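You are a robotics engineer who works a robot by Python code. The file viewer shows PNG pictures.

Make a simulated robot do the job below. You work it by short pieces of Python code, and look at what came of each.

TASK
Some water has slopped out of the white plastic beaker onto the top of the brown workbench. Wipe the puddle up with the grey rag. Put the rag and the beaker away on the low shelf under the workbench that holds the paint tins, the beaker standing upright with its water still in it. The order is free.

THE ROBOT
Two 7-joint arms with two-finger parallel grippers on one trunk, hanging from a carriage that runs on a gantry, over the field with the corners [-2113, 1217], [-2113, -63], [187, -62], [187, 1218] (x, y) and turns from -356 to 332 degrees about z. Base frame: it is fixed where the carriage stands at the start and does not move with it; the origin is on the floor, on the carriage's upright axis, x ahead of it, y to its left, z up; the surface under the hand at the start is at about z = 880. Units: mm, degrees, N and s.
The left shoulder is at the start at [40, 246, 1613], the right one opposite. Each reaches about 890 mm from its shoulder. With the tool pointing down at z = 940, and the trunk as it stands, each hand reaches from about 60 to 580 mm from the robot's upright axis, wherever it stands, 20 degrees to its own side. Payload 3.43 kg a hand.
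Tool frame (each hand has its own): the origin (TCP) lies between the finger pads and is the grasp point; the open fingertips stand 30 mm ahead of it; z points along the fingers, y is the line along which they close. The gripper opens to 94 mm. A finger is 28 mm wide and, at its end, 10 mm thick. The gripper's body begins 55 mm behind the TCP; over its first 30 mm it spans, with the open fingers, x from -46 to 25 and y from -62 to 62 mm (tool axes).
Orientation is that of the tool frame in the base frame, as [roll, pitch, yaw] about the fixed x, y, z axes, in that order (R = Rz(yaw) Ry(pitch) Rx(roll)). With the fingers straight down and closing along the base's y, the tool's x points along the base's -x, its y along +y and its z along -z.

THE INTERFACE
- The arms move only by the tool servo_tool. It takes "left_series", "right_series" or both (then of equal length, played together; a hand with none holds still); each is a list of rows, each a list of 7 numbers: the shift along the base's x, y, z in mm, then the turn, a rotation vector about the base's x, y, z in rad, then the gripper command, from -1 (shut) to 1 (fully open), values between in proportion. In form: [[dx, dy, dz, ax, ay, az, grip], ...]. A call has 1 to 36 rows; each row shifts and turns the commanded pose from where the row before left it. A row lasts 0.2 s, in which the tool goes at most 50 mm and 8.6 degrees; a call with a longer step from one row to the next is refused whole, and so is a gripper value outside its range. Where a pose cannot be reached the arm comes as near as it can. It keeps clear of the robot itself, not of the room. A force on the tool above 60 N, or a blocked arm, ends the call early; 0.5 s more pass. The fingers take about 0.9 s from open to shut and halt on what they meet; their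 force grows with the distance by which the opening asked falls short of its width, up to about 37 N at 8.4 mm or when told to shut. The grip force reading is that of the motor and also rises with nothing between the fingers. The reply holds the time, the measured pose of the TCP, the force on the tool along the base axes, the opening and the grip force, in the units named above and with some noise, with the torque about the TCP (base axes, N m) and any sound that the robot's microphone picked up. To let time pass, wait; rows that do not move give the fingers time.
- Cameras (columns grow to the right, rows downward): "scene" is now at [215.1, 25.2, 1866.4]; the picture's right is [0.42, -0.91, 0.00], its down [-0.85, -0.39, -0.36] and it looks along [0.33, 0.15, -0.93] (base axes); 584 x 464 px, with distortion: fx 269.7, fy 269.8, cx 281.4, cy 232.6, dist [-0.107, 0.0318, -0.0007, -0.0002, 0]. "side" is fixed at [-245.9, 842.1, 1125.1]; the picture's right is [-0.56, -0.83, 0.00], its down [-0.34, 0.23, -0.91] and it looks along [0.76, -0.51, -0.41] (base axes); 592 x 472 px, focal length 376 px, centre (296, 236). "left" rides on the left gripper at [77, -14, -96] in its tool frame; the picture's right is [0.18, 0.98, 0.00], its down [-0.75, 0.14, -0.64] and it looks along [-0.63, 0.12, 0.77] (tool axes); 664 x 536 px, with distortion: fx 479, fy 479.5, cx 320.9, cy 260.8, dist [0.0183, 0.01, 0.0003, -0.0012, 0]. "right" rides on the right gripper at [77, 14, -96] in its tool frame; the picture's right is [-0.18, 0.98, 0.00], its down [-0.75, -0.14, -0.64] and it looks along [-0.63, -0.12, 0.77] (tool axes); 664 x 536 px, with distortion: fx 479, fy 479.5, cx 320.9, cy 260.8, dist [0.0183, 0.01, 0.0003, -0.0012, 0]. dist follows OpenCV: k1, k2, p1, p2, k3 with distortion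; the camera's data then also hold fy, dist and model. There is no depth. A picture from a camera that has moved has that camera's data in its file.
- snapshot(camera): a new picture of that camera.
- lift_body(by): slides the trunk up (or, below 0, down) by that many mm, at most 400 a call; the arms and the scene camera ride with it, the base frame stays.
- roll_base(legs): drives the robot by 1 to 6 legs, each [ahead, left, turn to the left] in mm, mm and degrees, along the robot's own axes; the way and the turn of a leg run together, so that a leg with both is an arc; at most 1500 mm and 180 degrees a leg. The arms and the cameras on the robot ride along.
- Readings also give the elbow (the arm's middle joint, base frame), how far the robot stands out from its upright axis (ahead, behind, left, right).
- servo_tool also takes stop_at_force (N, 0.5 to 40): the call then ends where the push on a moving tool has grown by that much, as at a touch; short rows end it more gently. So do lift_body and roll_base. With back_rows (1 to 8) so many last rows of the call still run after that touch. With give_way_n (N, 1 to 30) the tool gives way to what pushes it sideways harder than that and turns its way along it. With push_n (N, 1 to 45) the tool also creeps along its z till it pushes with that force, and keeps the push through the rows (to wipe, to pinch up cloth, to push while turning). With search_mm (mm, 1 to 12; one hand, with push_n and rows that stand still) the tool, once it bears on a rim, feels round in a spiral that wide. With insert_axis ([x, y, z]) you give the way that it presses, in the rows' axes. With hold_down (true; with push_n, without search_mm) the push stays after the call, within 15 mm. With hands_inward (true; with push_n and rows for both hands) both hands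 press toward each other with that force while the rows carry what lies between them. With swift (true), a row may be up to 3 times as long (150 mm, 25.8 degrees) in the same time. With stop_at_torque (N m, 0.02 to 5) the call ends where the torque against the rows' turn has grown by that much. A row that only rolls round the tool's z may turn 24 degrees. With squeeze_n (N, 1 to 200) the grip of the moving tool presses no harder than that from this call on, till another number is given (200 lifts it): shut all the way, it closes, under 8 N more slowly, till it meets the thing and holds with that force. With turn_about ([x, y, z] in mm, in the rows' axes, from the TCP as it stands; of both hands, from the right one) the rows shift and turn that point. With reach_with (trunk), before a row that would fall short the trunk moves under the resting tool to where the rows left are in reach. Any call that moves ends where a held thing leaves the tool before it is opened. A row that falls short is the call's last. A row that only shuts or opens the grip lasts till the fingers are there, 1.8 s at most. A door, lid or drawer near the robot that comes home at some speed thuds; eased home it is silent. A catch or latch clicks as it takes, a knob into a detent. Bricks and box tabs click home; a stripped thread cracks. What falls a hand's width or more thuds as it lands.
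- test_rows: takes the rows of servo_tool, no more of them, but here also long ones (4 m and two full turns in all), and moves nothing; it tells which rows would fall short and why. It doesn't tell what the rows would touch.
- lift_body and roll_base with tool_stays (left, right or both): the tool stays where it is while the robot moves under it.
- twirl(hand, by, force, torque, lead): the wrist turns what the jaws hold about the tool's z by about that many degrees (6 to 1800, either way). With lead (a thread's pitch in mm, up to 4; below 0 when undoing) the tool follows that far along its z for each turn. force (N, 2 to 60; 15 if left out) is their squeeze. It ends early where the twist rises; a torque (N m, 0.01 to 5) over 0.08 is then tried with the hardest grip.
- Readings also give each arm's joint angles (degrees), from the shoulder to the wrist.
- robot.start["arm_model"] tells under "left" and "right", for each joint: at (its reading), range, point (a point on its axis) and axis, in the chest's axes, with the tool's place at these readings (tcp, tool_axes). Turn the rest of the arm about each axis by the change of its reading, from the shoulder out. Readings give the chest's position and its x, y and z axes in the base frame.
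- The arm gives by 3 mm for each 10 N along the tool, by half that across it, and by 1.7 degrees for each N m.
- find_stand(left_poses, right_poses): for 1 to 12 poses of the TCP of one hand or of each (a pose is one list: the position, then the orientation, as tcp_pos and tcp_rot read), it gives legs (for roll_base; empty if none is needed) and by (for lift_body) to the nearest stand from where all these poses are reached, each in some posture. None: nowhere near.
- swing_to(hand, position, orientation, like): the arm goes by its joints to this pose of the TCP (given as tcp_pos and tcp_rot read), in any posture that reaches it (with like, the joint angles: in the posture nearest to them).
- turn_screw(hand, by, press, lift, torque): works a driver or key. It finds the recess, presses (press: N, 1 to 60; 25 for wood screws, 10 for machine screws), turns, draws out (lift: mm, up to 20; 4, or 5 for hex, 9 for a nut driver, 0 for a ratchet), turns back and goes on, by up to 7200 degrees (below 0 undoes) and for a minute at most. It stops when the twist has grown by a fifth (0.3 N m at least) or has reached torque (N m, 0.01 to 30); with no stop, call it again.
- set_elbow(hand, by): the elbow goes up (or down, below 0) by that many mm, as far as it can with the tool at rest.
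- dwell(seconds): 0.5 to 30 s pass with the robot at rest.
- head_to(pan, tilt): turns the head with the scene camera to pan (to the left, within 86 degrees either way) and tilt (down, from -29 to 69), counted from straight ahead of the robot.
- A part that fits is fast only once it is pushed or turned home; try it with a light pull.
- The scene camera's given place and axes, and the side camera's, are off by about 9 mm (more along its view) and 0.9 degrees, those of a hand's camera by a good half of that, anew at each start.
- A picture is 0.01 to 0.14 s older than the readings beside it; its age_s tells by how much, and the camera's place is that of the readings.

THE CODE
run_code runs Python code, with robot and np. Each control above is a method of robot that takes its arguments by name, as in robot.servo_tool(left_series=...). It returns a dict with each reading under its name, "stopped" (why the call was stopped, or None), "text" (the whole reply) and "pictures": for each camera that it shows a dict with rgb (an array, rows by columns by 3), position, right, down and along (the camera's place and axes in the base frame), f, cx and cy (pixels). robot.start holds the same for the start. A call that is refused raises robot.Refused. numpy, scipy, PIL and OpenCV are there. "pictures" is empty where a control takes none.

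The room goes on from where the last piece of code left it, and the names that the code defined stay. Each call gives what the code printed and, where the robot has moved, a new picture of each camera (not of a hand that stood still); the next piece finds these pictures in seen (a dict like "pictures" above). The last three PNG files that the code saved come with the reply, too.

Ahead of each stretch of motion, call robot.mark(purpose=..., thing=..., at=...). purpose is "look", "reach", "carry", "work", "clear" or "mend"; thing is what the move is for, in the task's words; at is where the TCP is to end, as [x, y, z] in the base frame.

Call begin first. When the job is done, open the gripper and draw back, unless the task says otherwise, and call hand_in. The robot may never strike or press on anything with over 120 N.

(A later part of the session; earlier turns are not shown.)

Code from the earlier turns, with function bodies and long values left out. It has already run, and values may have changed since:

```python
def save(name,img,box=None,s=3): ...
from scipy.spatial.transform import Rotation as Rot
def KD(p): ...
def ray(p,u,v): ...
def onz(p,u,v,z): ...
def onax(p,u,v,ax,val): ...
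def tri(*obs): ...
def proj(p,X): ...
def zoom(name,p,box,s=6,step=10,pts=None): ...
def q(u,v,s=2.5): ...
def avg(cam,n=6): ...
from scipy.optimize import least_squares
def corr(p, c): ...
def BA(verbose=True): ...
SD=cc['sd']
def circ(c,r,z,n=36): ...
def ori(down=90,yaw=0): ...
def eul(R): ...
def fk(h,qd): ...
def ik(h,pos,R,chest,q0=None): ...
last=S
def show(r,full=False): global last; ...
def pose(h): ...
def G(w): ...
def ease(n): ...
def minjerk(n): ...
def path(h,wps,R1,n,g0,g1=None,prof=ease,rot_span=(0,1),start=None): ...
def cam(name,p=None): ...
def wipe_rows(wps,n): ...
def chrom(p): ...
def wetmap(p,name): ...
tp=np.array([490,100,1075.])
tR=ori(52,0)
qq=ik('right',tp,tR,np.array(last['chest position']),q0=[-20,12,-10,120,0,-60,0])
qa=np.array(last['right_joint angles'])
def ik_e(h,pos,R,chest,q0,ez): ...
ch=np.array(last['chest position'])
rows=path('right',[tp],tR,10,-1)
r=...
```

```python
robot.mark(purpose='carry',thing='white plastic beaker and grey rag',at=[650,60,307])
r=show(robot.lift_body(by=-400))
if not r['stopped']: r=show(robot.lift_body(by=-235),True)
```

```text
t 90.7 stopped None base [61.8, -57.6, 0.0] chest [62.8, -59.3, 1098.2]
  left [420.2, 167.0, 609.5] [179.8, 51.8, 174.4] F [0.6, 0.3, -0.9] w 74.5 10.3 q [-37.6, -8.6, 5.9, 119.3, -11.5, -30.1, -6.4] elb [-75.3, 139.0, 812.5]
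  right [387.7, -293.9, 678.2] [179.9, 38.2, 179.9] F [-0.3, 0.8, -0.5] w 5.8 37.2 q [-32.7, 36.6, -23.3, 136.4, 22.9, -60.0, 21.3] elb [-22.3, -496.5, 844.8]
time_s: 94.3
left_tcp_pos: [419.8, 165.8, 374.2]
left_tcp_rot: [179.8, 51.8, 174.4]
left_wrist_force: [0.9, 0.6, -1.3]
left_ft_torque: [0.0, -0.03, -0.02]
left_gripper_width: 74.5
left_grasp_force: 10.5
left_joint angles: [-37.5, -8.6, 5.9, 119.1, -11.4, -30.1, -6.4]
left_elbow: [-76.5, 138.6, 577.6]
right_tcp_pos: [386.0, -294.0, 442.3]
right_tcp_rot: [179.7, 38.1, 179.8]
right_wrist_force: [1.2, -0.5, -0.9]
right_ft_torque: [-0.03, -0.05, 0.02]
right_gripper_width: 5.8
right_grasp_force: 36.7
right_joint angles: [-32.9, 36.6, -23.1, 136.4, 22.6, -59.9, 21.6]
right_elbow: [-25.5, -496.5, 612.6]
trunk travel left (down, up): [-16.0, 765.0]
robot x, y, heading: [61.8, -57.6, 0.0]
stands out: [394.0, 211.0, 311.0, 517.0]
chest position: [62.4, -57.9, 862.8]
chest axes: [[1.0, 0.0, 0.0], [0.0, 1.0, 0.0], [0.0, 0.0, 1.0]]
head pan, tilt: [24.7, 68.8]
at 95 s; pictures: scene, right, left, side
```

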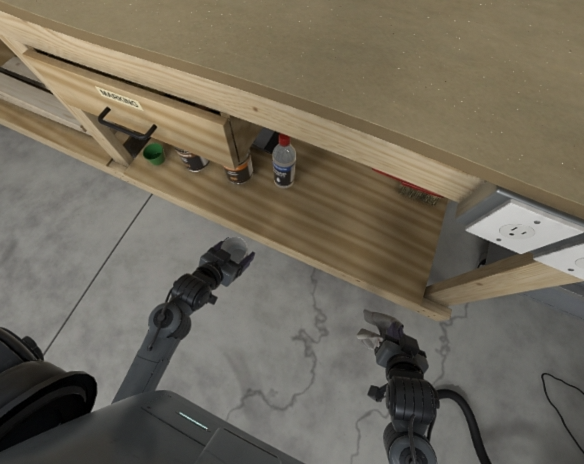

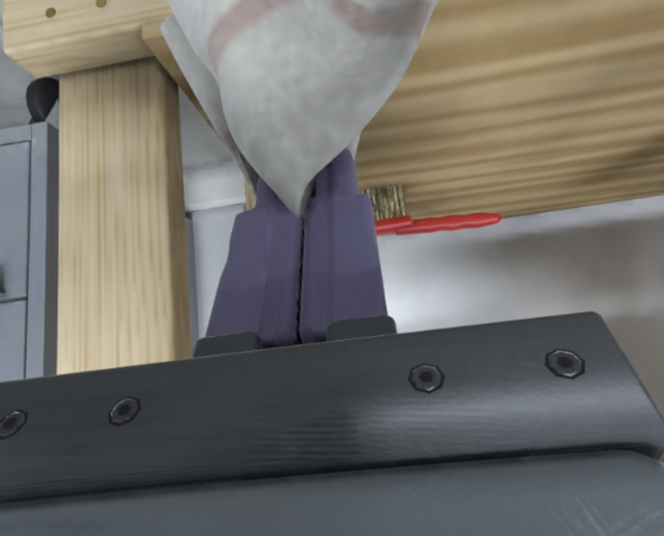

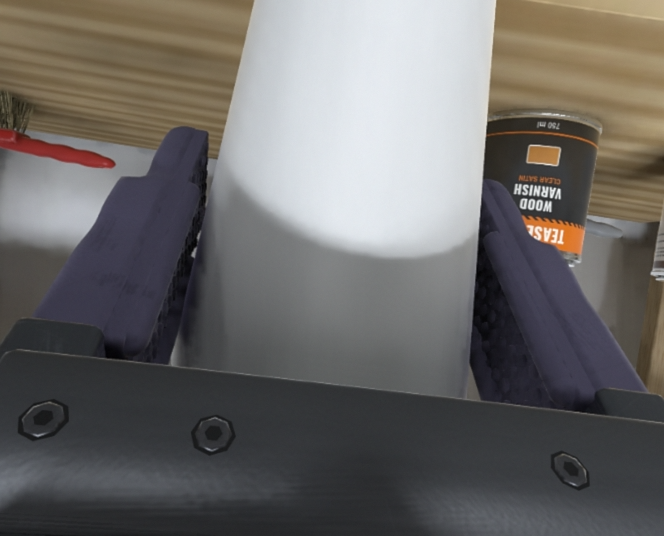

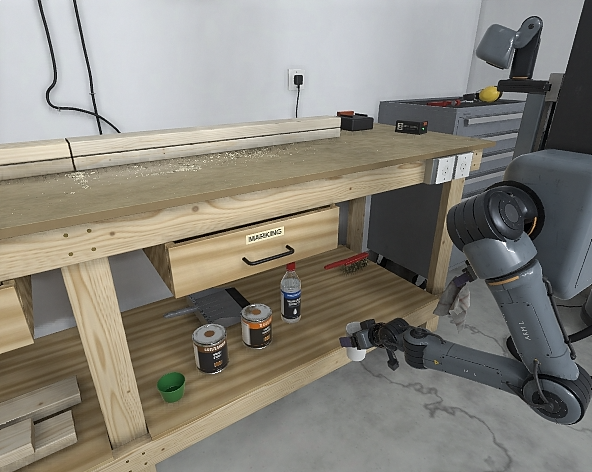

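```python
S5=cam('scene',avg('scene'));L5=cam('left');R5=cam('right');D5=cam('side',avg('side',3))
print('brush tip',tri((SD,323.7,267.5),(R5,501,217),(L5,116,163)))
print('shelf corner',tri((SD,438,296.5),(R5,142,39)))
print('bottle base',tri((SD,290.5,317),(S5,284,181)))
print('tin base',onz(L5,548,109,237),onz(L5,548,109,245))
zoom('a.png',S5,(220,110,480,360),5)
zoom('b.png',D5,(320,240,500,380),7)
```

```text
brush tip (array([ 930.7, -104.7,  297.1]), [2.3, 0.4, 1.9])
shelf corner (array([ 544.3, -422.2,  233.1]), [0.7, 0.7])
bottle base (array([776.2, 176.7, 229.1]), [2.7, 2.7])
tin base [677.9 326.2 237. ] [655.4 316.2 245. ]
at 102 s; pictures: a.png, b.png
```

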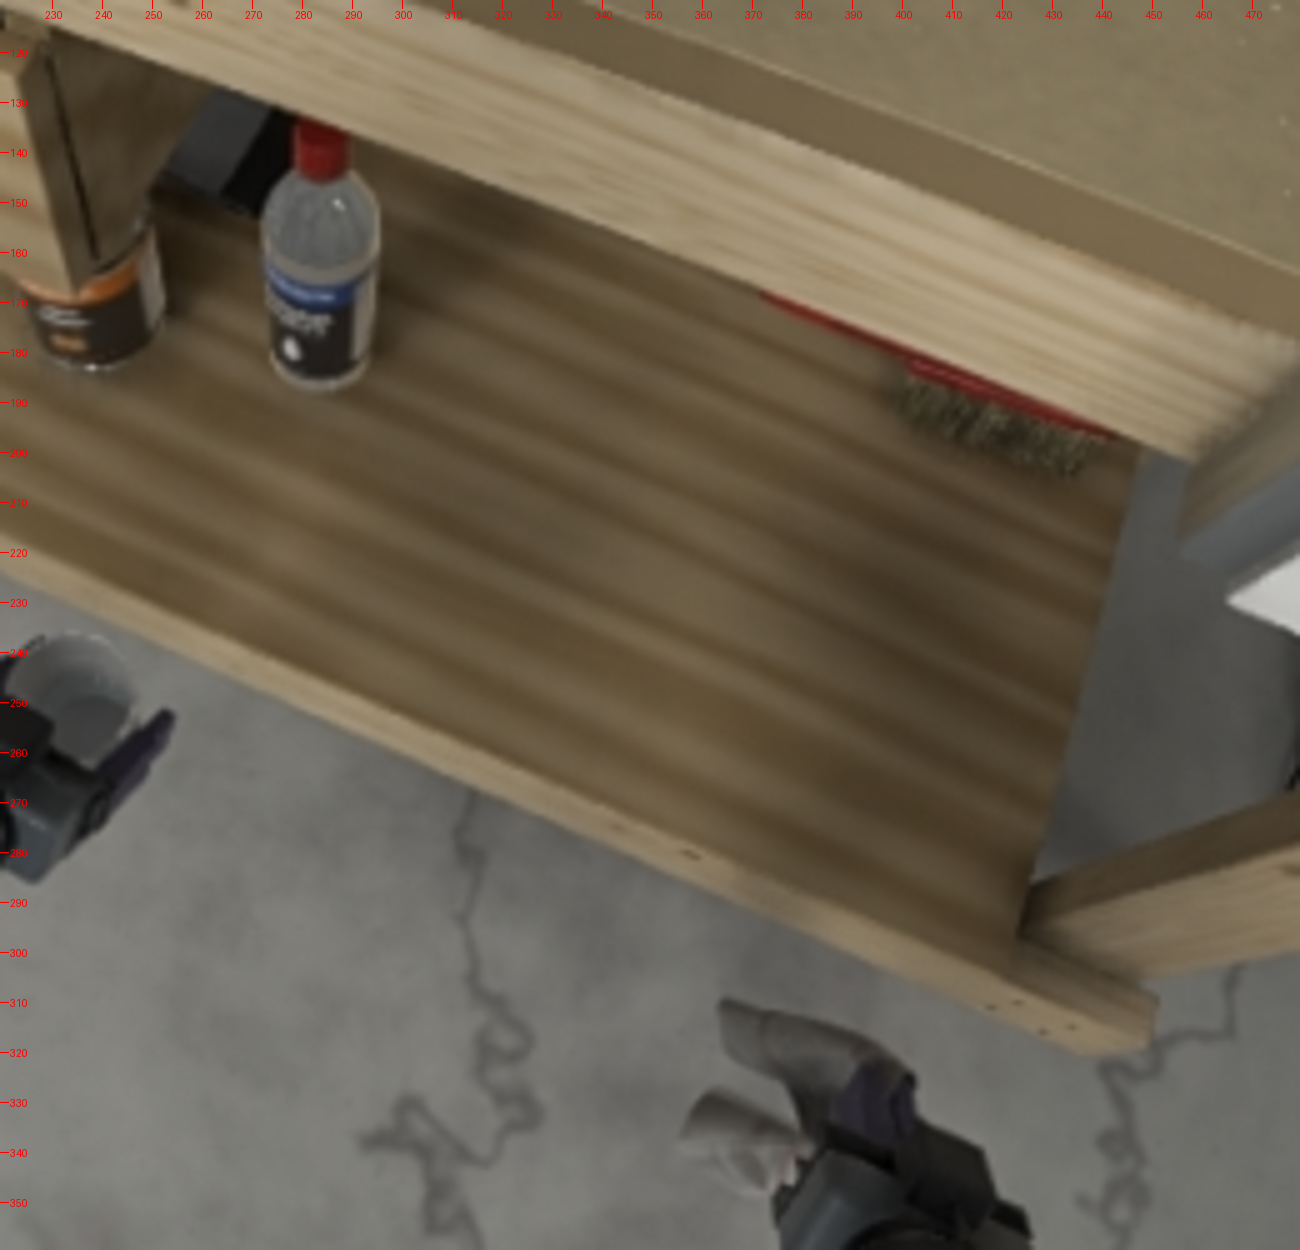

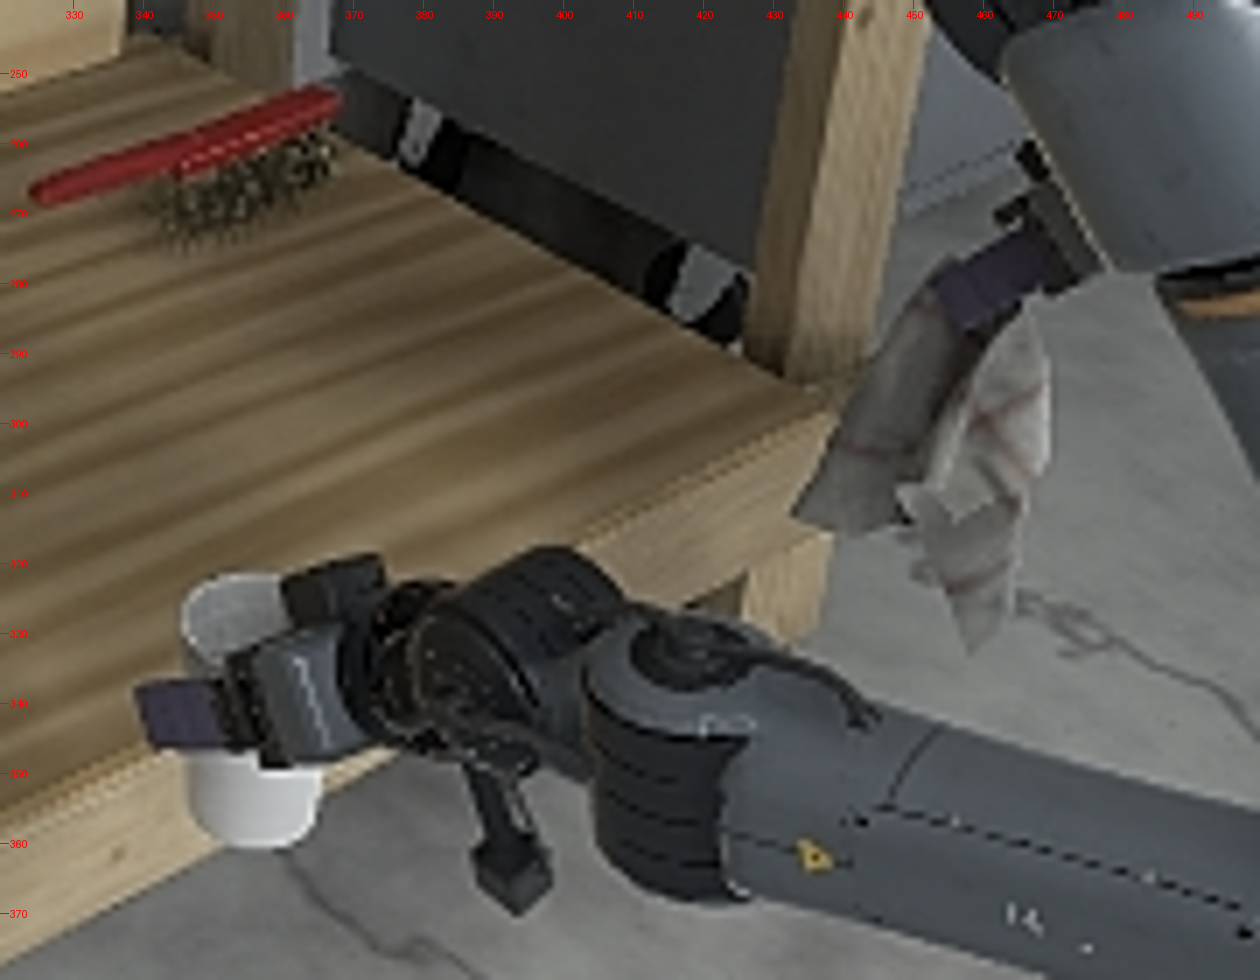

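```python
Rg=Rot.from_euler('xyz',[-179.5,52.1,-179.6],degrees=True);Rp=Rot.from_euler('z',-10,degrees=True)*Rg
rows=path('left',[[560,115,360],[650,84,338],[665,80,322]],Rp,15,-1,prof=minjerk)
print(ik('left',np.array([665,80,300.]),Rp,np.array(last['chest position']),q0=last['left_joint angles']))
t=robot.test_rows(left_series=rows+[[0,0,-30,0,0,0,-1]]);print(t['text'])
robot.mark(purpose='carry',thing='white plastic beaker',at=[665,80,303])
if 'every row' in t['text']:
    r=show(robot.servo_tool(left_series=rows))
    if not r['stopped']:
        r=show(robot.servo_tool(left_series=[[0,0,-2.5,0,0,0,-1]]*4+[[0,0,-1.5,0,0,0,-1]]*13,stop_at_force=2.5))
```

```text
(array([  7.3,  -9.6,   0.7,  68.2,  -1.8, -24.4, -12.4]), 0.0, array([175.8, 132.3, 535.3]), array([517.5, 106.6, 416.7]))
every row is in reach
t 109.9 stopped None base [61.7, -57.6, 0.0] chest [62.2, -57.9, 862.8]
  left [665.5, 80.8, 320.4] [-179.6, 52.4, 170.5] F [-0.5, -0.5, -1.5] w 74.5 10.6 q [6.1, -9.7, 0.3, 73.1, -1.6, -27.9, -12.3] elb [168.6, 132.5, 535.3]
  right [385.5, -294.4, 442.8] [179.7, 38.1, 179.8] F [-0.1, 0.4, 0.1] w 5.8 37.2 q [-32.9, 36.6, -23.2, 136.3, 22.6, -59.8, 21.6] elb [-25.5, -496.5, 612.6]
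t 113.1 stopped stopped in row 12 (left hand): the force on the tool changed by as much as was asked; the commanded pose now lies on the row's line, as far along as the tool got base [61.8, -57.6, 0.0] chest [62.4, -57.8, 862.8]
  left [667.5, 80.3, 303.0] [-179.6, 52.4, 170.5] F [-0.2, 0.8, 0.4] w 74.5 10.8 q [7.3, -9.3, 0.5, 68.6, -1.9, -24.6, -12.0] elb [176.6, 132.8, 537.6]
  right [385.7, -294.3, 442.8] [179.7, 38.1, 179.8] F [-0.5, -0.4, -1.6] w 5.8 37.3 q [-32.8, 36.6, -23.2, 136.3, 22.6, -59.8, 21.6] elb [-23.7, -496.1, 611.0]
at 113 s; pictures: scene, left, side
```

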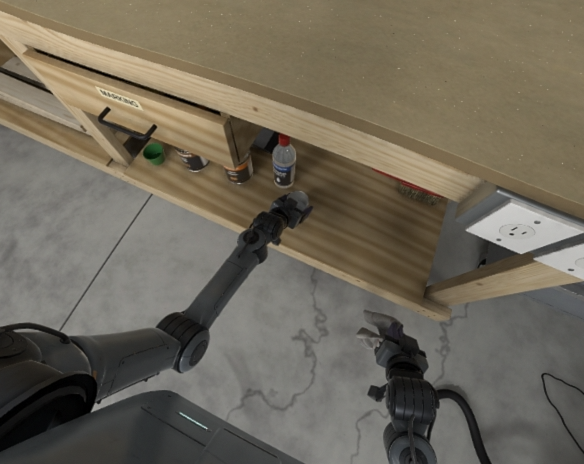

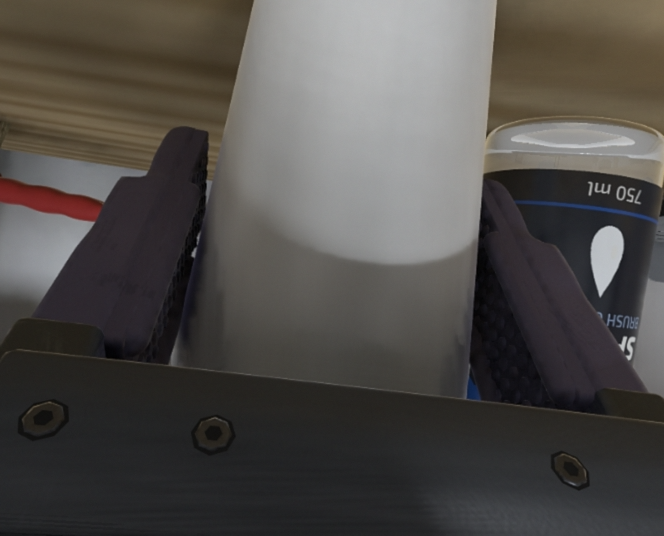

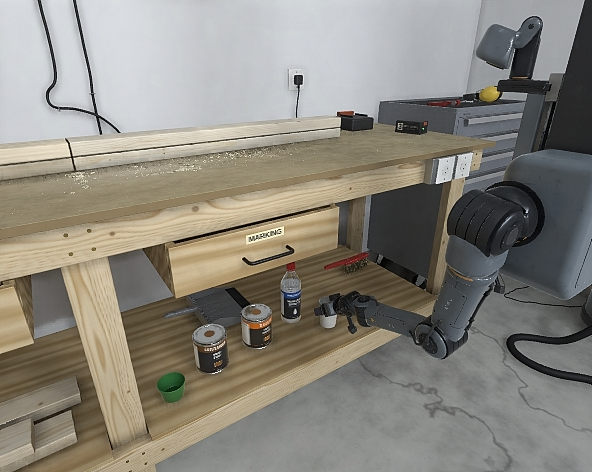

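```python
robot.mark(purpose='clear',thing='white plastic beaker',at=[470,115,375])
r=show(robot.servo_tool(left_series=[[0,0,0,0,0,0,1]]*2))
if r['left_gripper_width']>90:
    r=show(robot.servo_tool(left_series=path('left',[[600,92,335],[470,115,375]],None,10,1)))
rows=path('right',[[490,-265,485],[640,-225,487],[730,-205,462]],ori(55,8),13,-1)
print(robot.test_rows(right_series=rows+[[0,0,-185,0,0,0,-1]])['text'])
for p in ([730,-205,462],[730,-205,285],[715,-205,285]):
    print(ik('right',np.array(p,float),ori(55,8),np.array(last['chest position']),q0=last['right_joint angles']))
print('rag low',tri((SD,458.3,332.7),(S5,357,336)),'far',tri((SD,432.3,313),(S5,363.5,309.5)))
```

```text
t 114.3 stopped None base [61.8, -57.6, 0.0] chest [62.4, -57.8, 862.8]
  left [667.5, 80.4, 303.0] [-179.6, 52.4, 170.5] F [0.9, -1.9, 0.8] w 93.4 0.1 q [7.3, -9.3, 0.5, 68.6, -1.9, -24.6, -12.0] elb [176.6, 132.8, 537.6]
  right [385.7, -294.3, 442.8] [179.9, 38.2, 179.7] F [0.7, 0.5, -0.4] w 5.8 36.9 q [-32.8, 36.6, -23.2, 136.3, 22.6, -59.8, 21.6] elb [-25.9, -497.5, 610.7]
t 116.7 stopped None base [61.8, -57.6, 0.0] chest [62.4, -57.8, 862.7]
  left [468.3, 115.2, 374.3] [-179.6, 52.4, 170.5] F [0.9, -0.3, 0.3] w 93.4 0.1 q [-29.6, -8.5, -0.3, 114.2, -7.6, -33.6, -10.1] elb [-34.5, 134.3, 554.3]
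  right [385.7, -294.3, 442.9] [179.9, 38.2, 179.7] F [0.4, 0.9, -0.7] w 5.8 36.7 q [-32.8, 36.6, -23.2, 136.3, 22.6, -59.8, 21.6] elb [-25.3, -497.9, 609.1]
every row is in reach
(array([ 24.6,  -0.5, -11.1,  78.8,  -5.6, -67.9,   9.4]), 0.0, array([ 271.2, -295.1,  567.5]), array([ 622.1, -220.1,  617.6]))
(array([ 30.3,   0.6, -19.7,  42.6,  -4.2, -36.6,  15.7]), 0.0, array([ 298.7, -297.2,  584.9]), array([ 622.1, -220.1,  440.7]))
(array([ 26.6,   1.9, -20.4,  48.8,  -4.1, -38.8,  16.4]), 0.0, array([ 280.2, -304.1,  572.6]), array([ 607.1, -220.1,  440.7]))
rag low (array([ 357.6, -269.3,  238. ]), [12.5, 12.5]) far (array([ 444.2, -243.5,  280.2]), [0.2, 0.2])
at 117 s; pictures: scene, left, side
```

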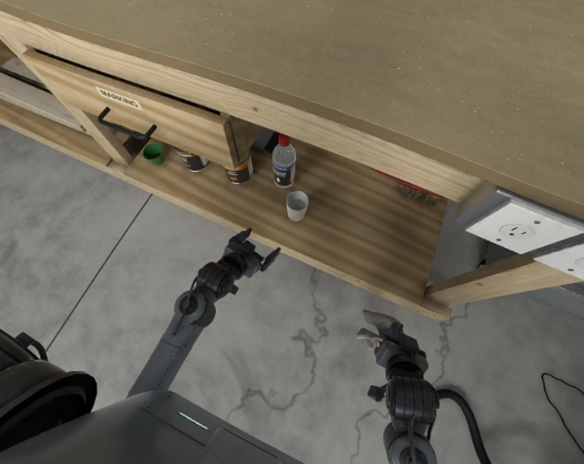

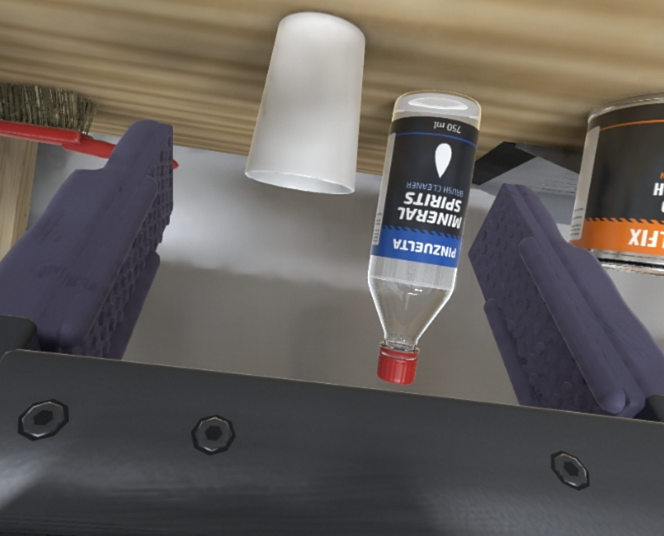

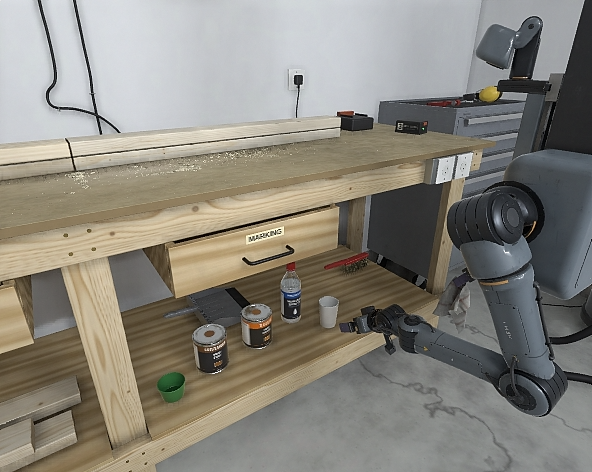

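```python
robot.mark(purpose='carry',thing='grey rag',at=[722,-215,290])
rows=path('right',[[490,-268,482],[640,-230,484],[735,-215,455],[738,-215,390],[722,-215,290]],ori(55,8),22,-1,rot_span=(0,.6))
t=robot.test_rows(right_series=rows);print(t['text'],max(np.linalg.norm(x[:3]) for x in rows))
if 'every row' in t['text']:
    r=show(robot.servo_tool(right_series=rows))
    zoom('a.png',avg('scene',3),(270,150,470,330),6)
    zoom('b.png',avg('side',3),(300,220,460,350),7)
```

```text
every row is in reach 42.41738917348763
t 121.6 stopped None base [61.8, -57.6, 0.0] chest [62.6, -57.8, 862.7]
  left [468.8, 115.2, 374.2] [-179.6, 52.4, 170.5] F [0.8, 0.6, -0.2] w 93.4 0.0 q [-29.6, -8.5, -0.3, 114.2, -7.6, -33.6, -10.1] elb [-34.5, 134.3, 554.3]
  right [722.8, -215.2, 290.0] [179.9, 35.1, -172.2] F [0.6, -0.2, 0.3] w 5.8 36.6 q [27.7, 2.3, -19.3, 48.0, -5.1, -38.8, 16.3] elb [285.8, -305.7, 575.5]
at 125 s; pictures: scene, right, side, a.png, b.png
```

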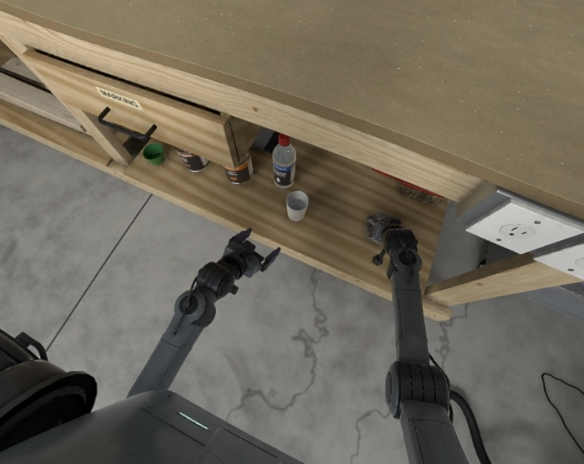

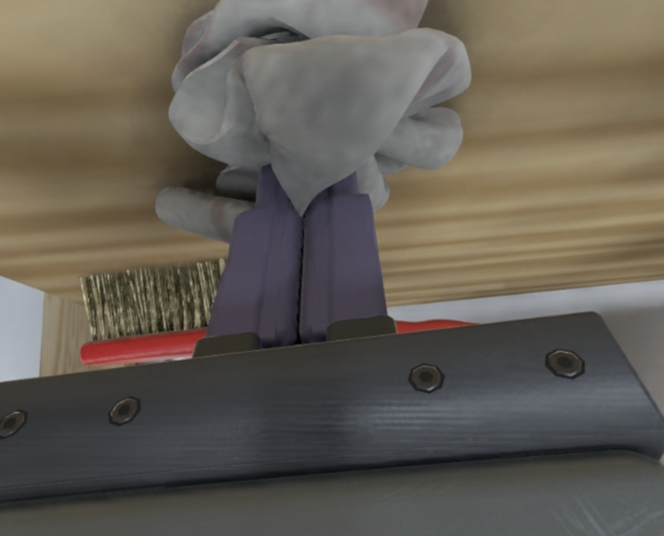

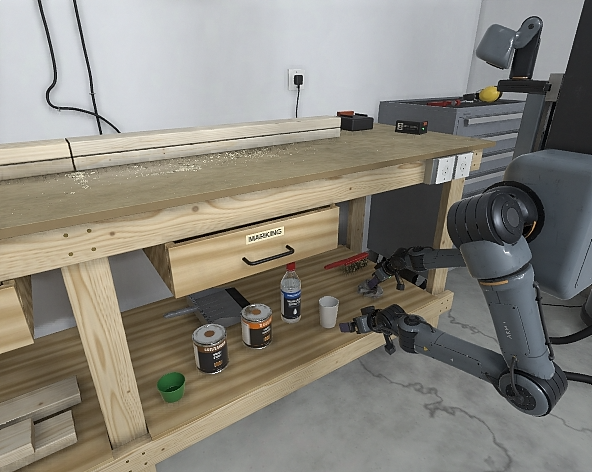

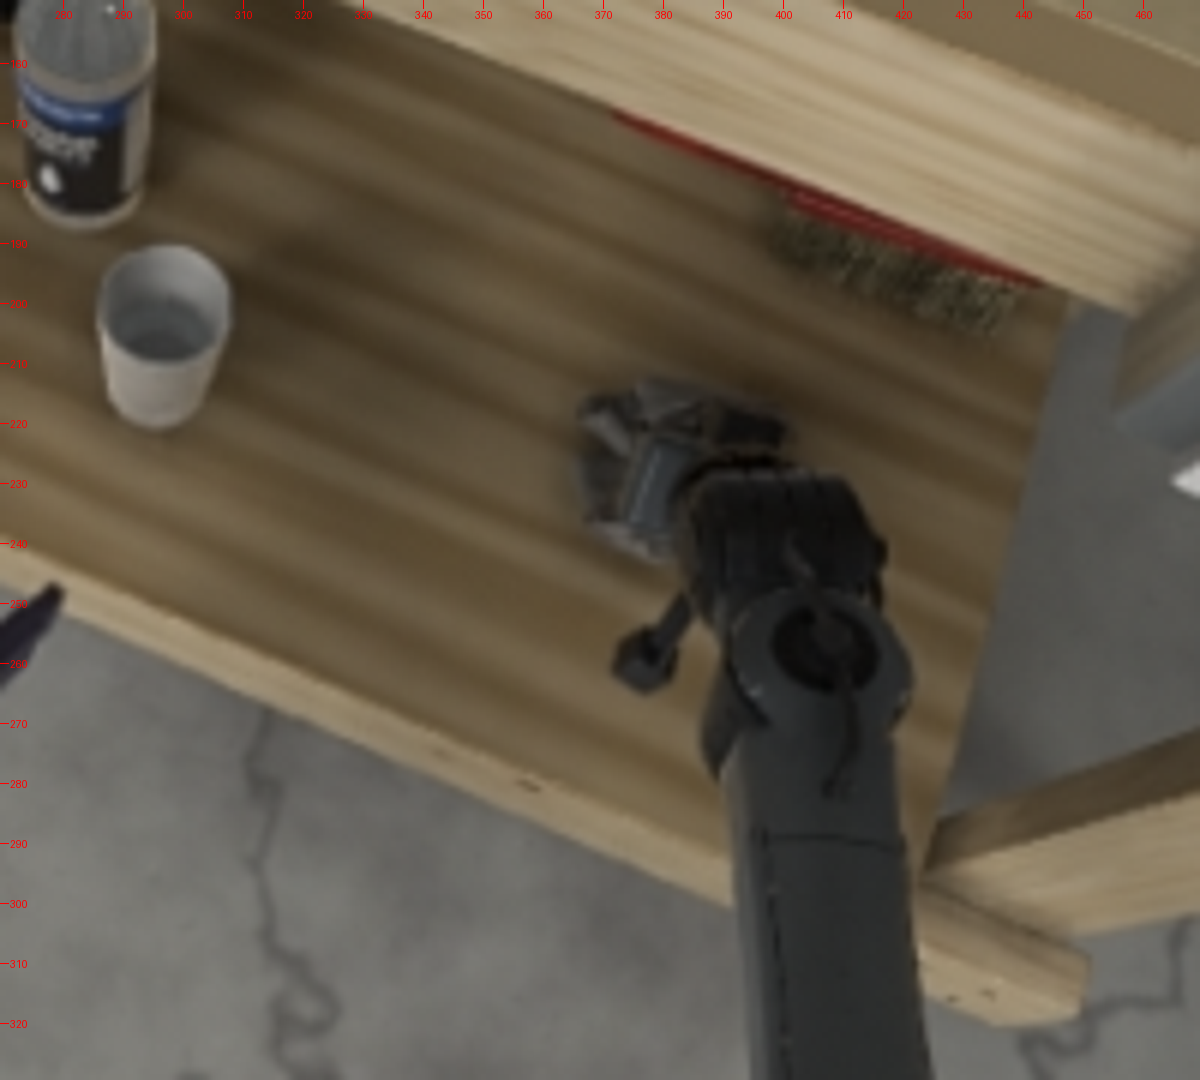

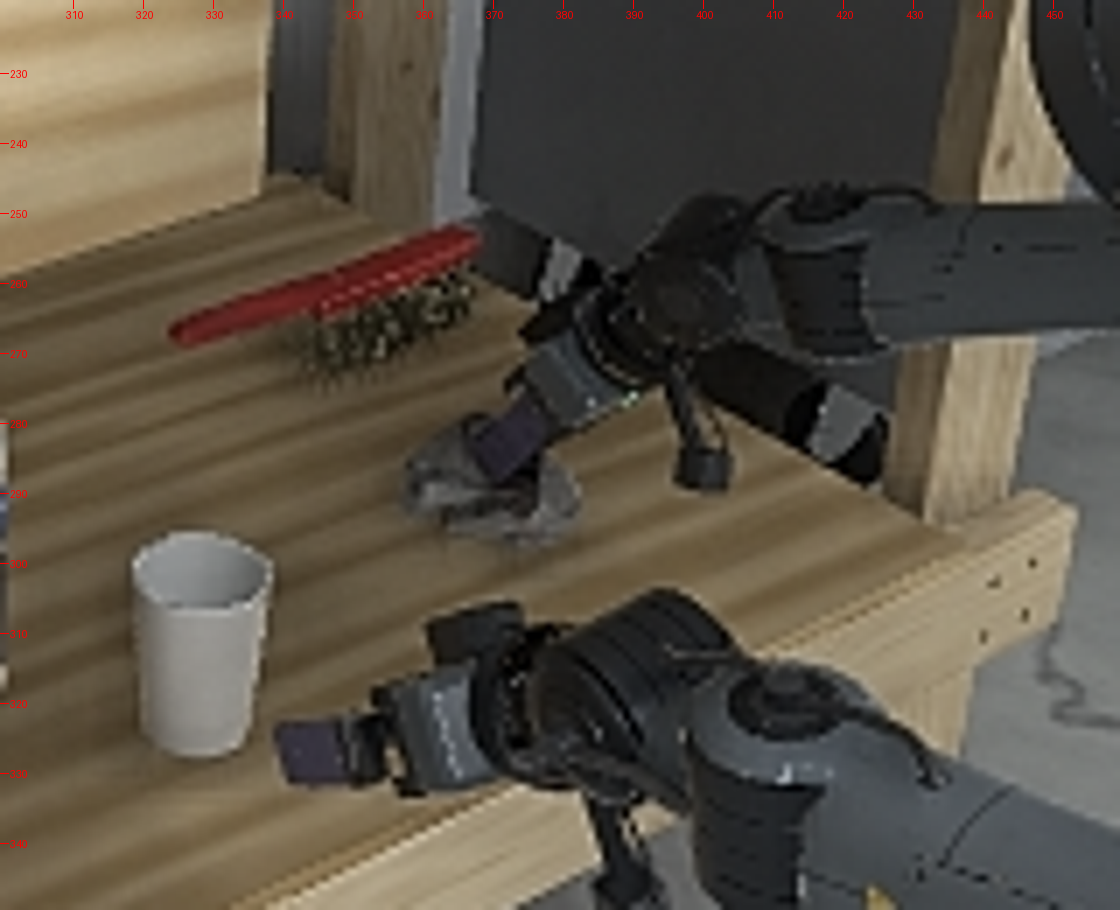

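```python
robot.mark(purpose='clear',thing='grey rag',at=[460,-255,420])
g=G(55)
rows=[[0,0,0,0,0,0,g]]+path('right',[[680,-221,365],[590,-235,410],[460,-255,420]],None,13,g,1)
r=show(robot.servo_tool(right_series=rows),True)
s_=avg('scene',4);d_=avg('side',4)
zoom('a.png',s_,(130,110,470,330),4,20)
zoom('b.png',d_,(0,90,592,472),2.5,50)
wetmap(d_,'c.png')
```

```text
time_s: 129.1
left_tcp_pos: [468.6, 115.2, 374.1]
left_tcp_rot: [-179.6, 52.4, 170.5]
left_wrist_force: [-0.5, 0.7, -0.1]
left_ft_torque: [0.02, 0.02, -0.03]
left_gripper_width: 93.4
left_grasp_force: 0.0
left_joint angles: [-29.6, -8.5, -0.3, 114.2, -7.6, -33.6, -10.1]
left_elbow: [-34.5, 134.3, 554.3]
right_tcp_pos: [461.4, -254.7, 420.4]
right_tcp_rot: [179.9, 35.0, -171.9]
right_wrist_force: [-0.3, 0.6, 0.1]
right_ft_torque: [-0.04, 0.01, 0.02]
right_gripper_width: 93.9
right_grasp_force: 0.1
right_joint angles: [-20.6, 17.6, -12.6, 124.3, -9.0, -65.2, 23.0]
right_elbow: [17.8, -398.2, 549.8]
right joints allow a turn about the tool's z of: [70.0, -310.0]
trunk travel left (down, up): [-16.0, 765.0]
robot x, y, heading: [61.8, -57.6, 0.0]
stands out: [447.0, 162.0, 311.0, 410.0]
chest position: [62.5, -57.8, 862.6]
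chest axes: [[1.0, 0.0, 0.0], [0.0, 1.0, 0.0], [0.0, 0.0, 1.0]]
head pan, tilt: [24.7, 68.8]
c.png ref 0.7604461 0.7608154 0.97953 mean in puddle -0.0056998855 smear -0.015732994
at 129 s; pictures: scene, right, side, a.png, b.png, c.png
```

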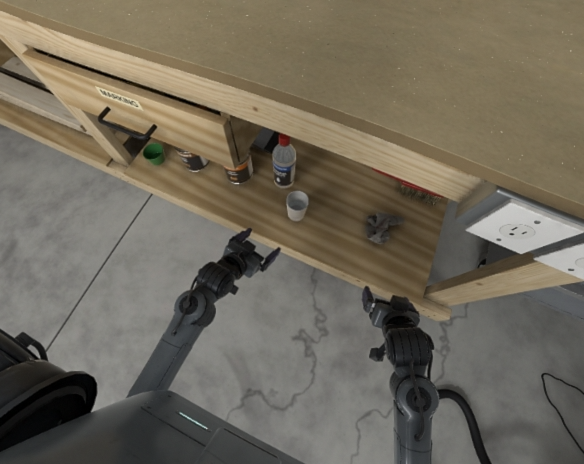

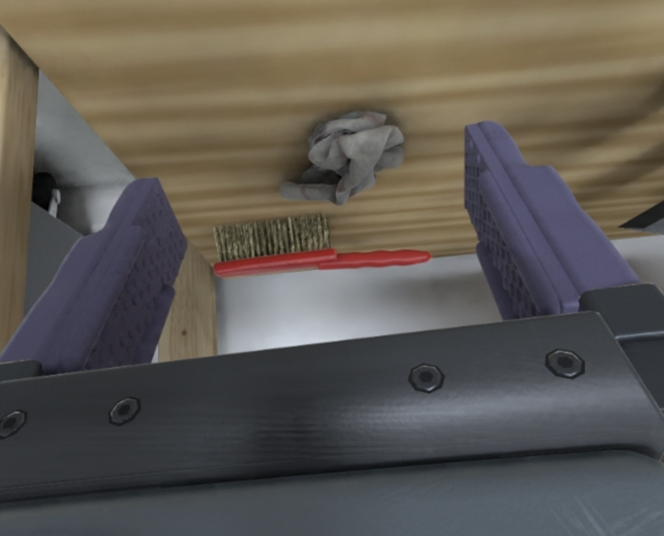

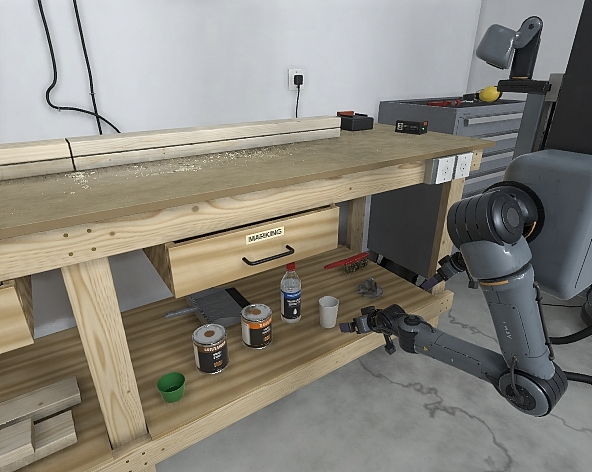

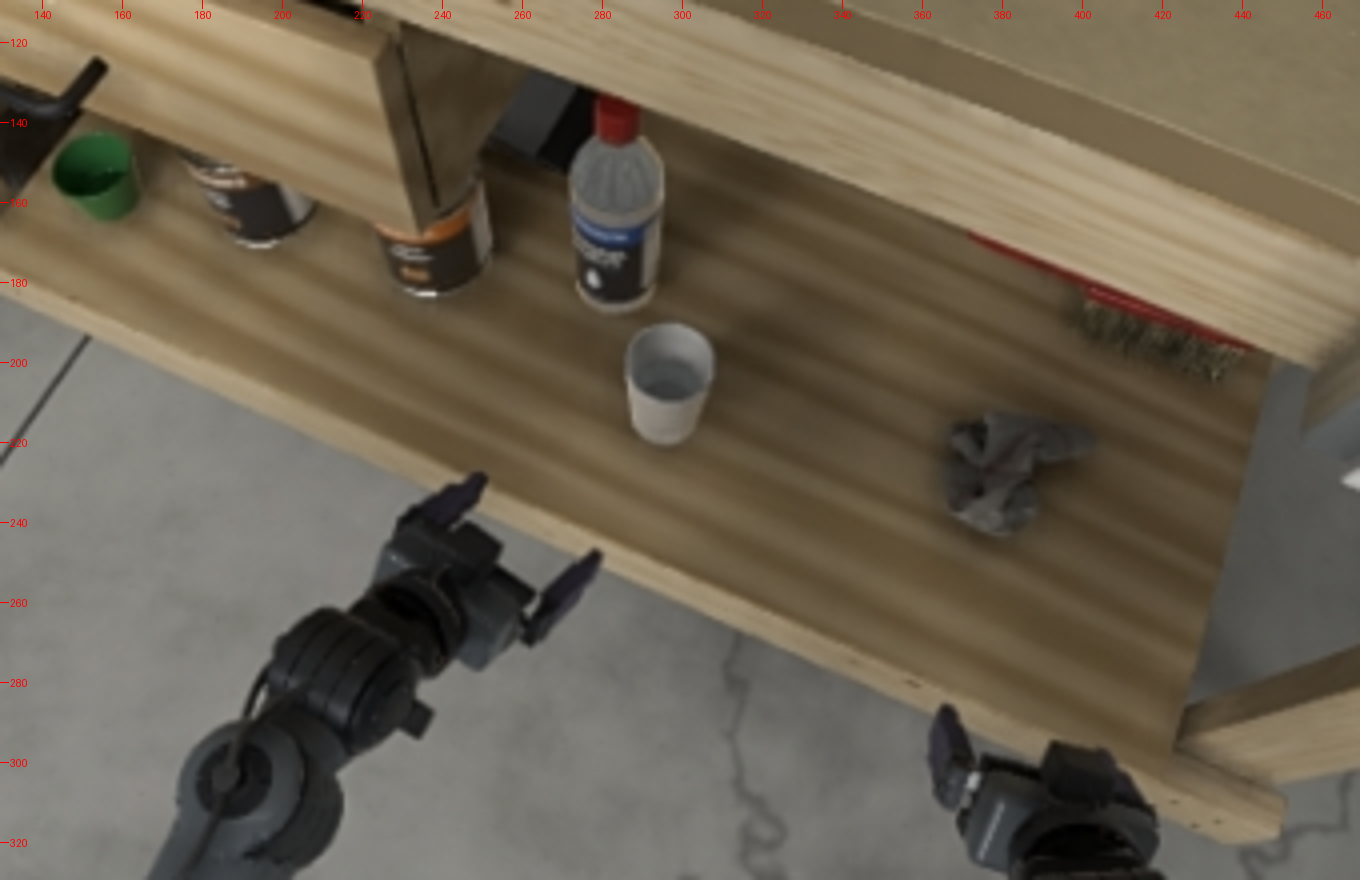

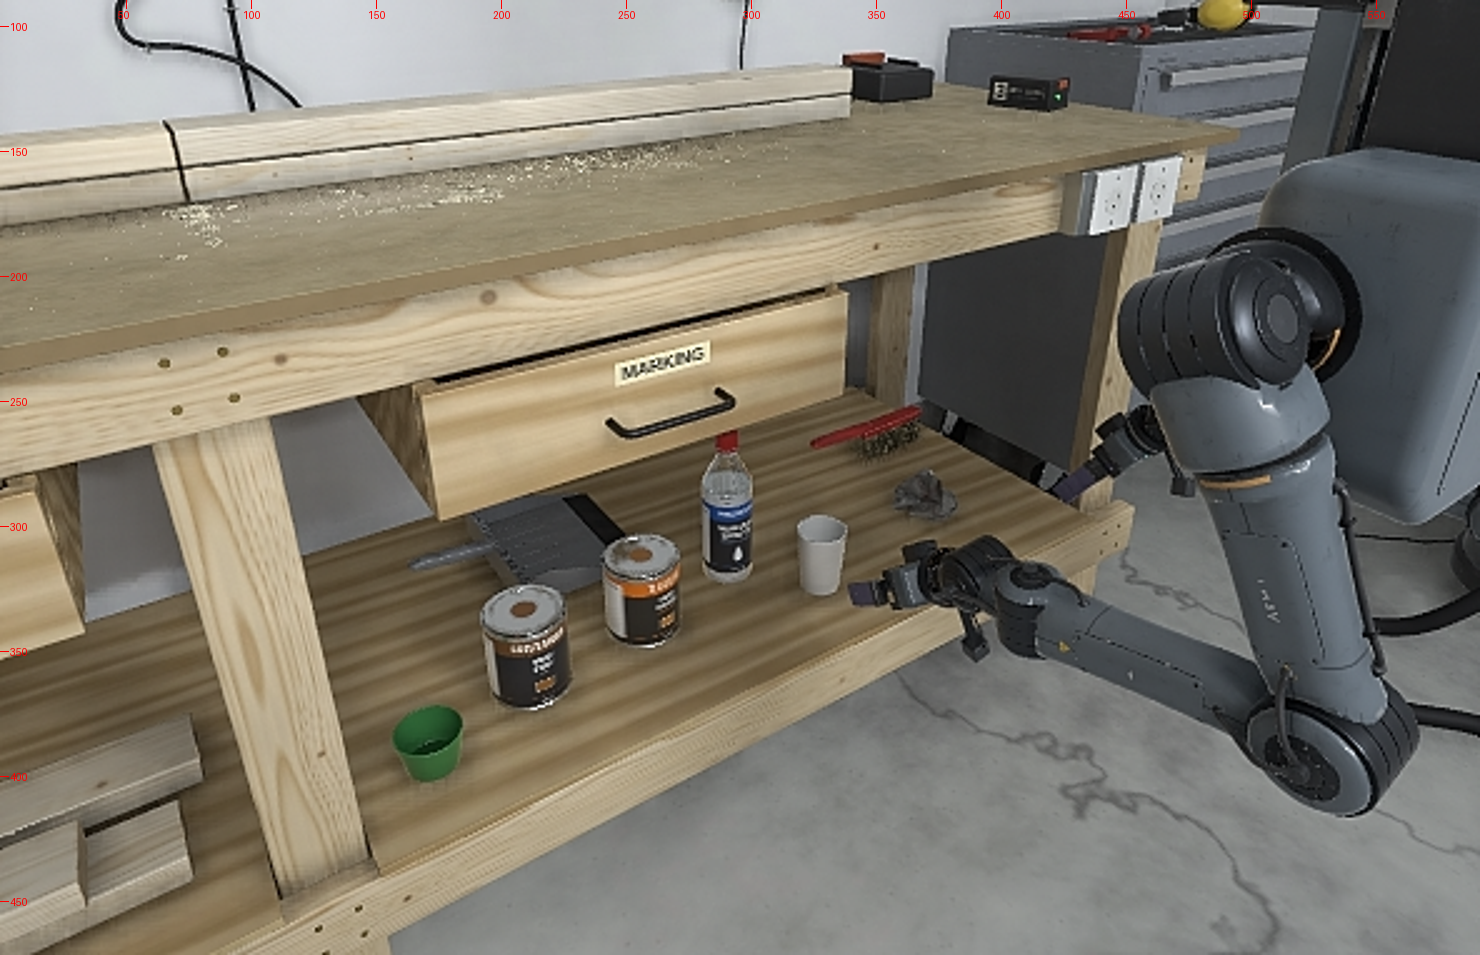

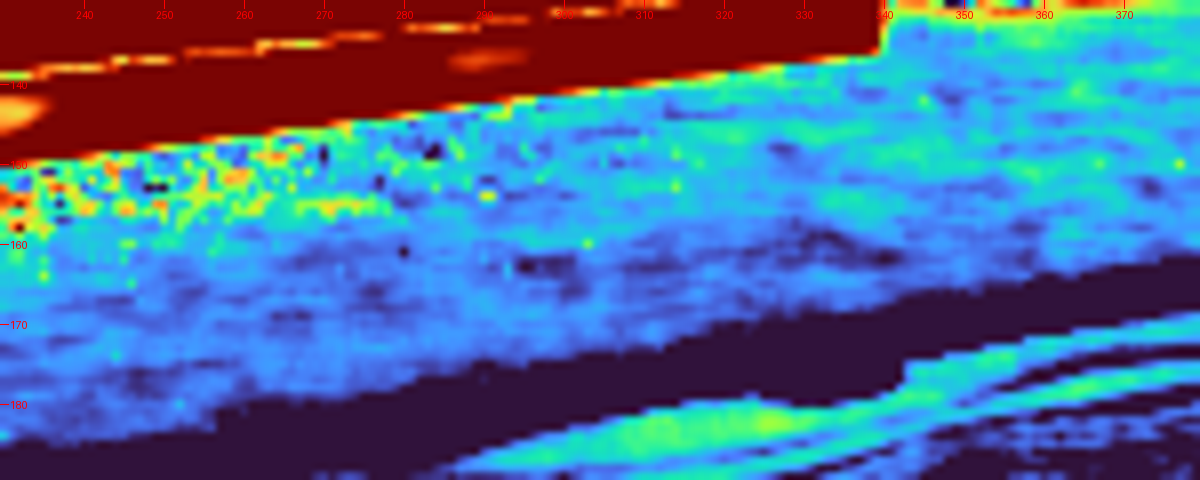

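Request:
hand_in()

```text
Handed in.
```

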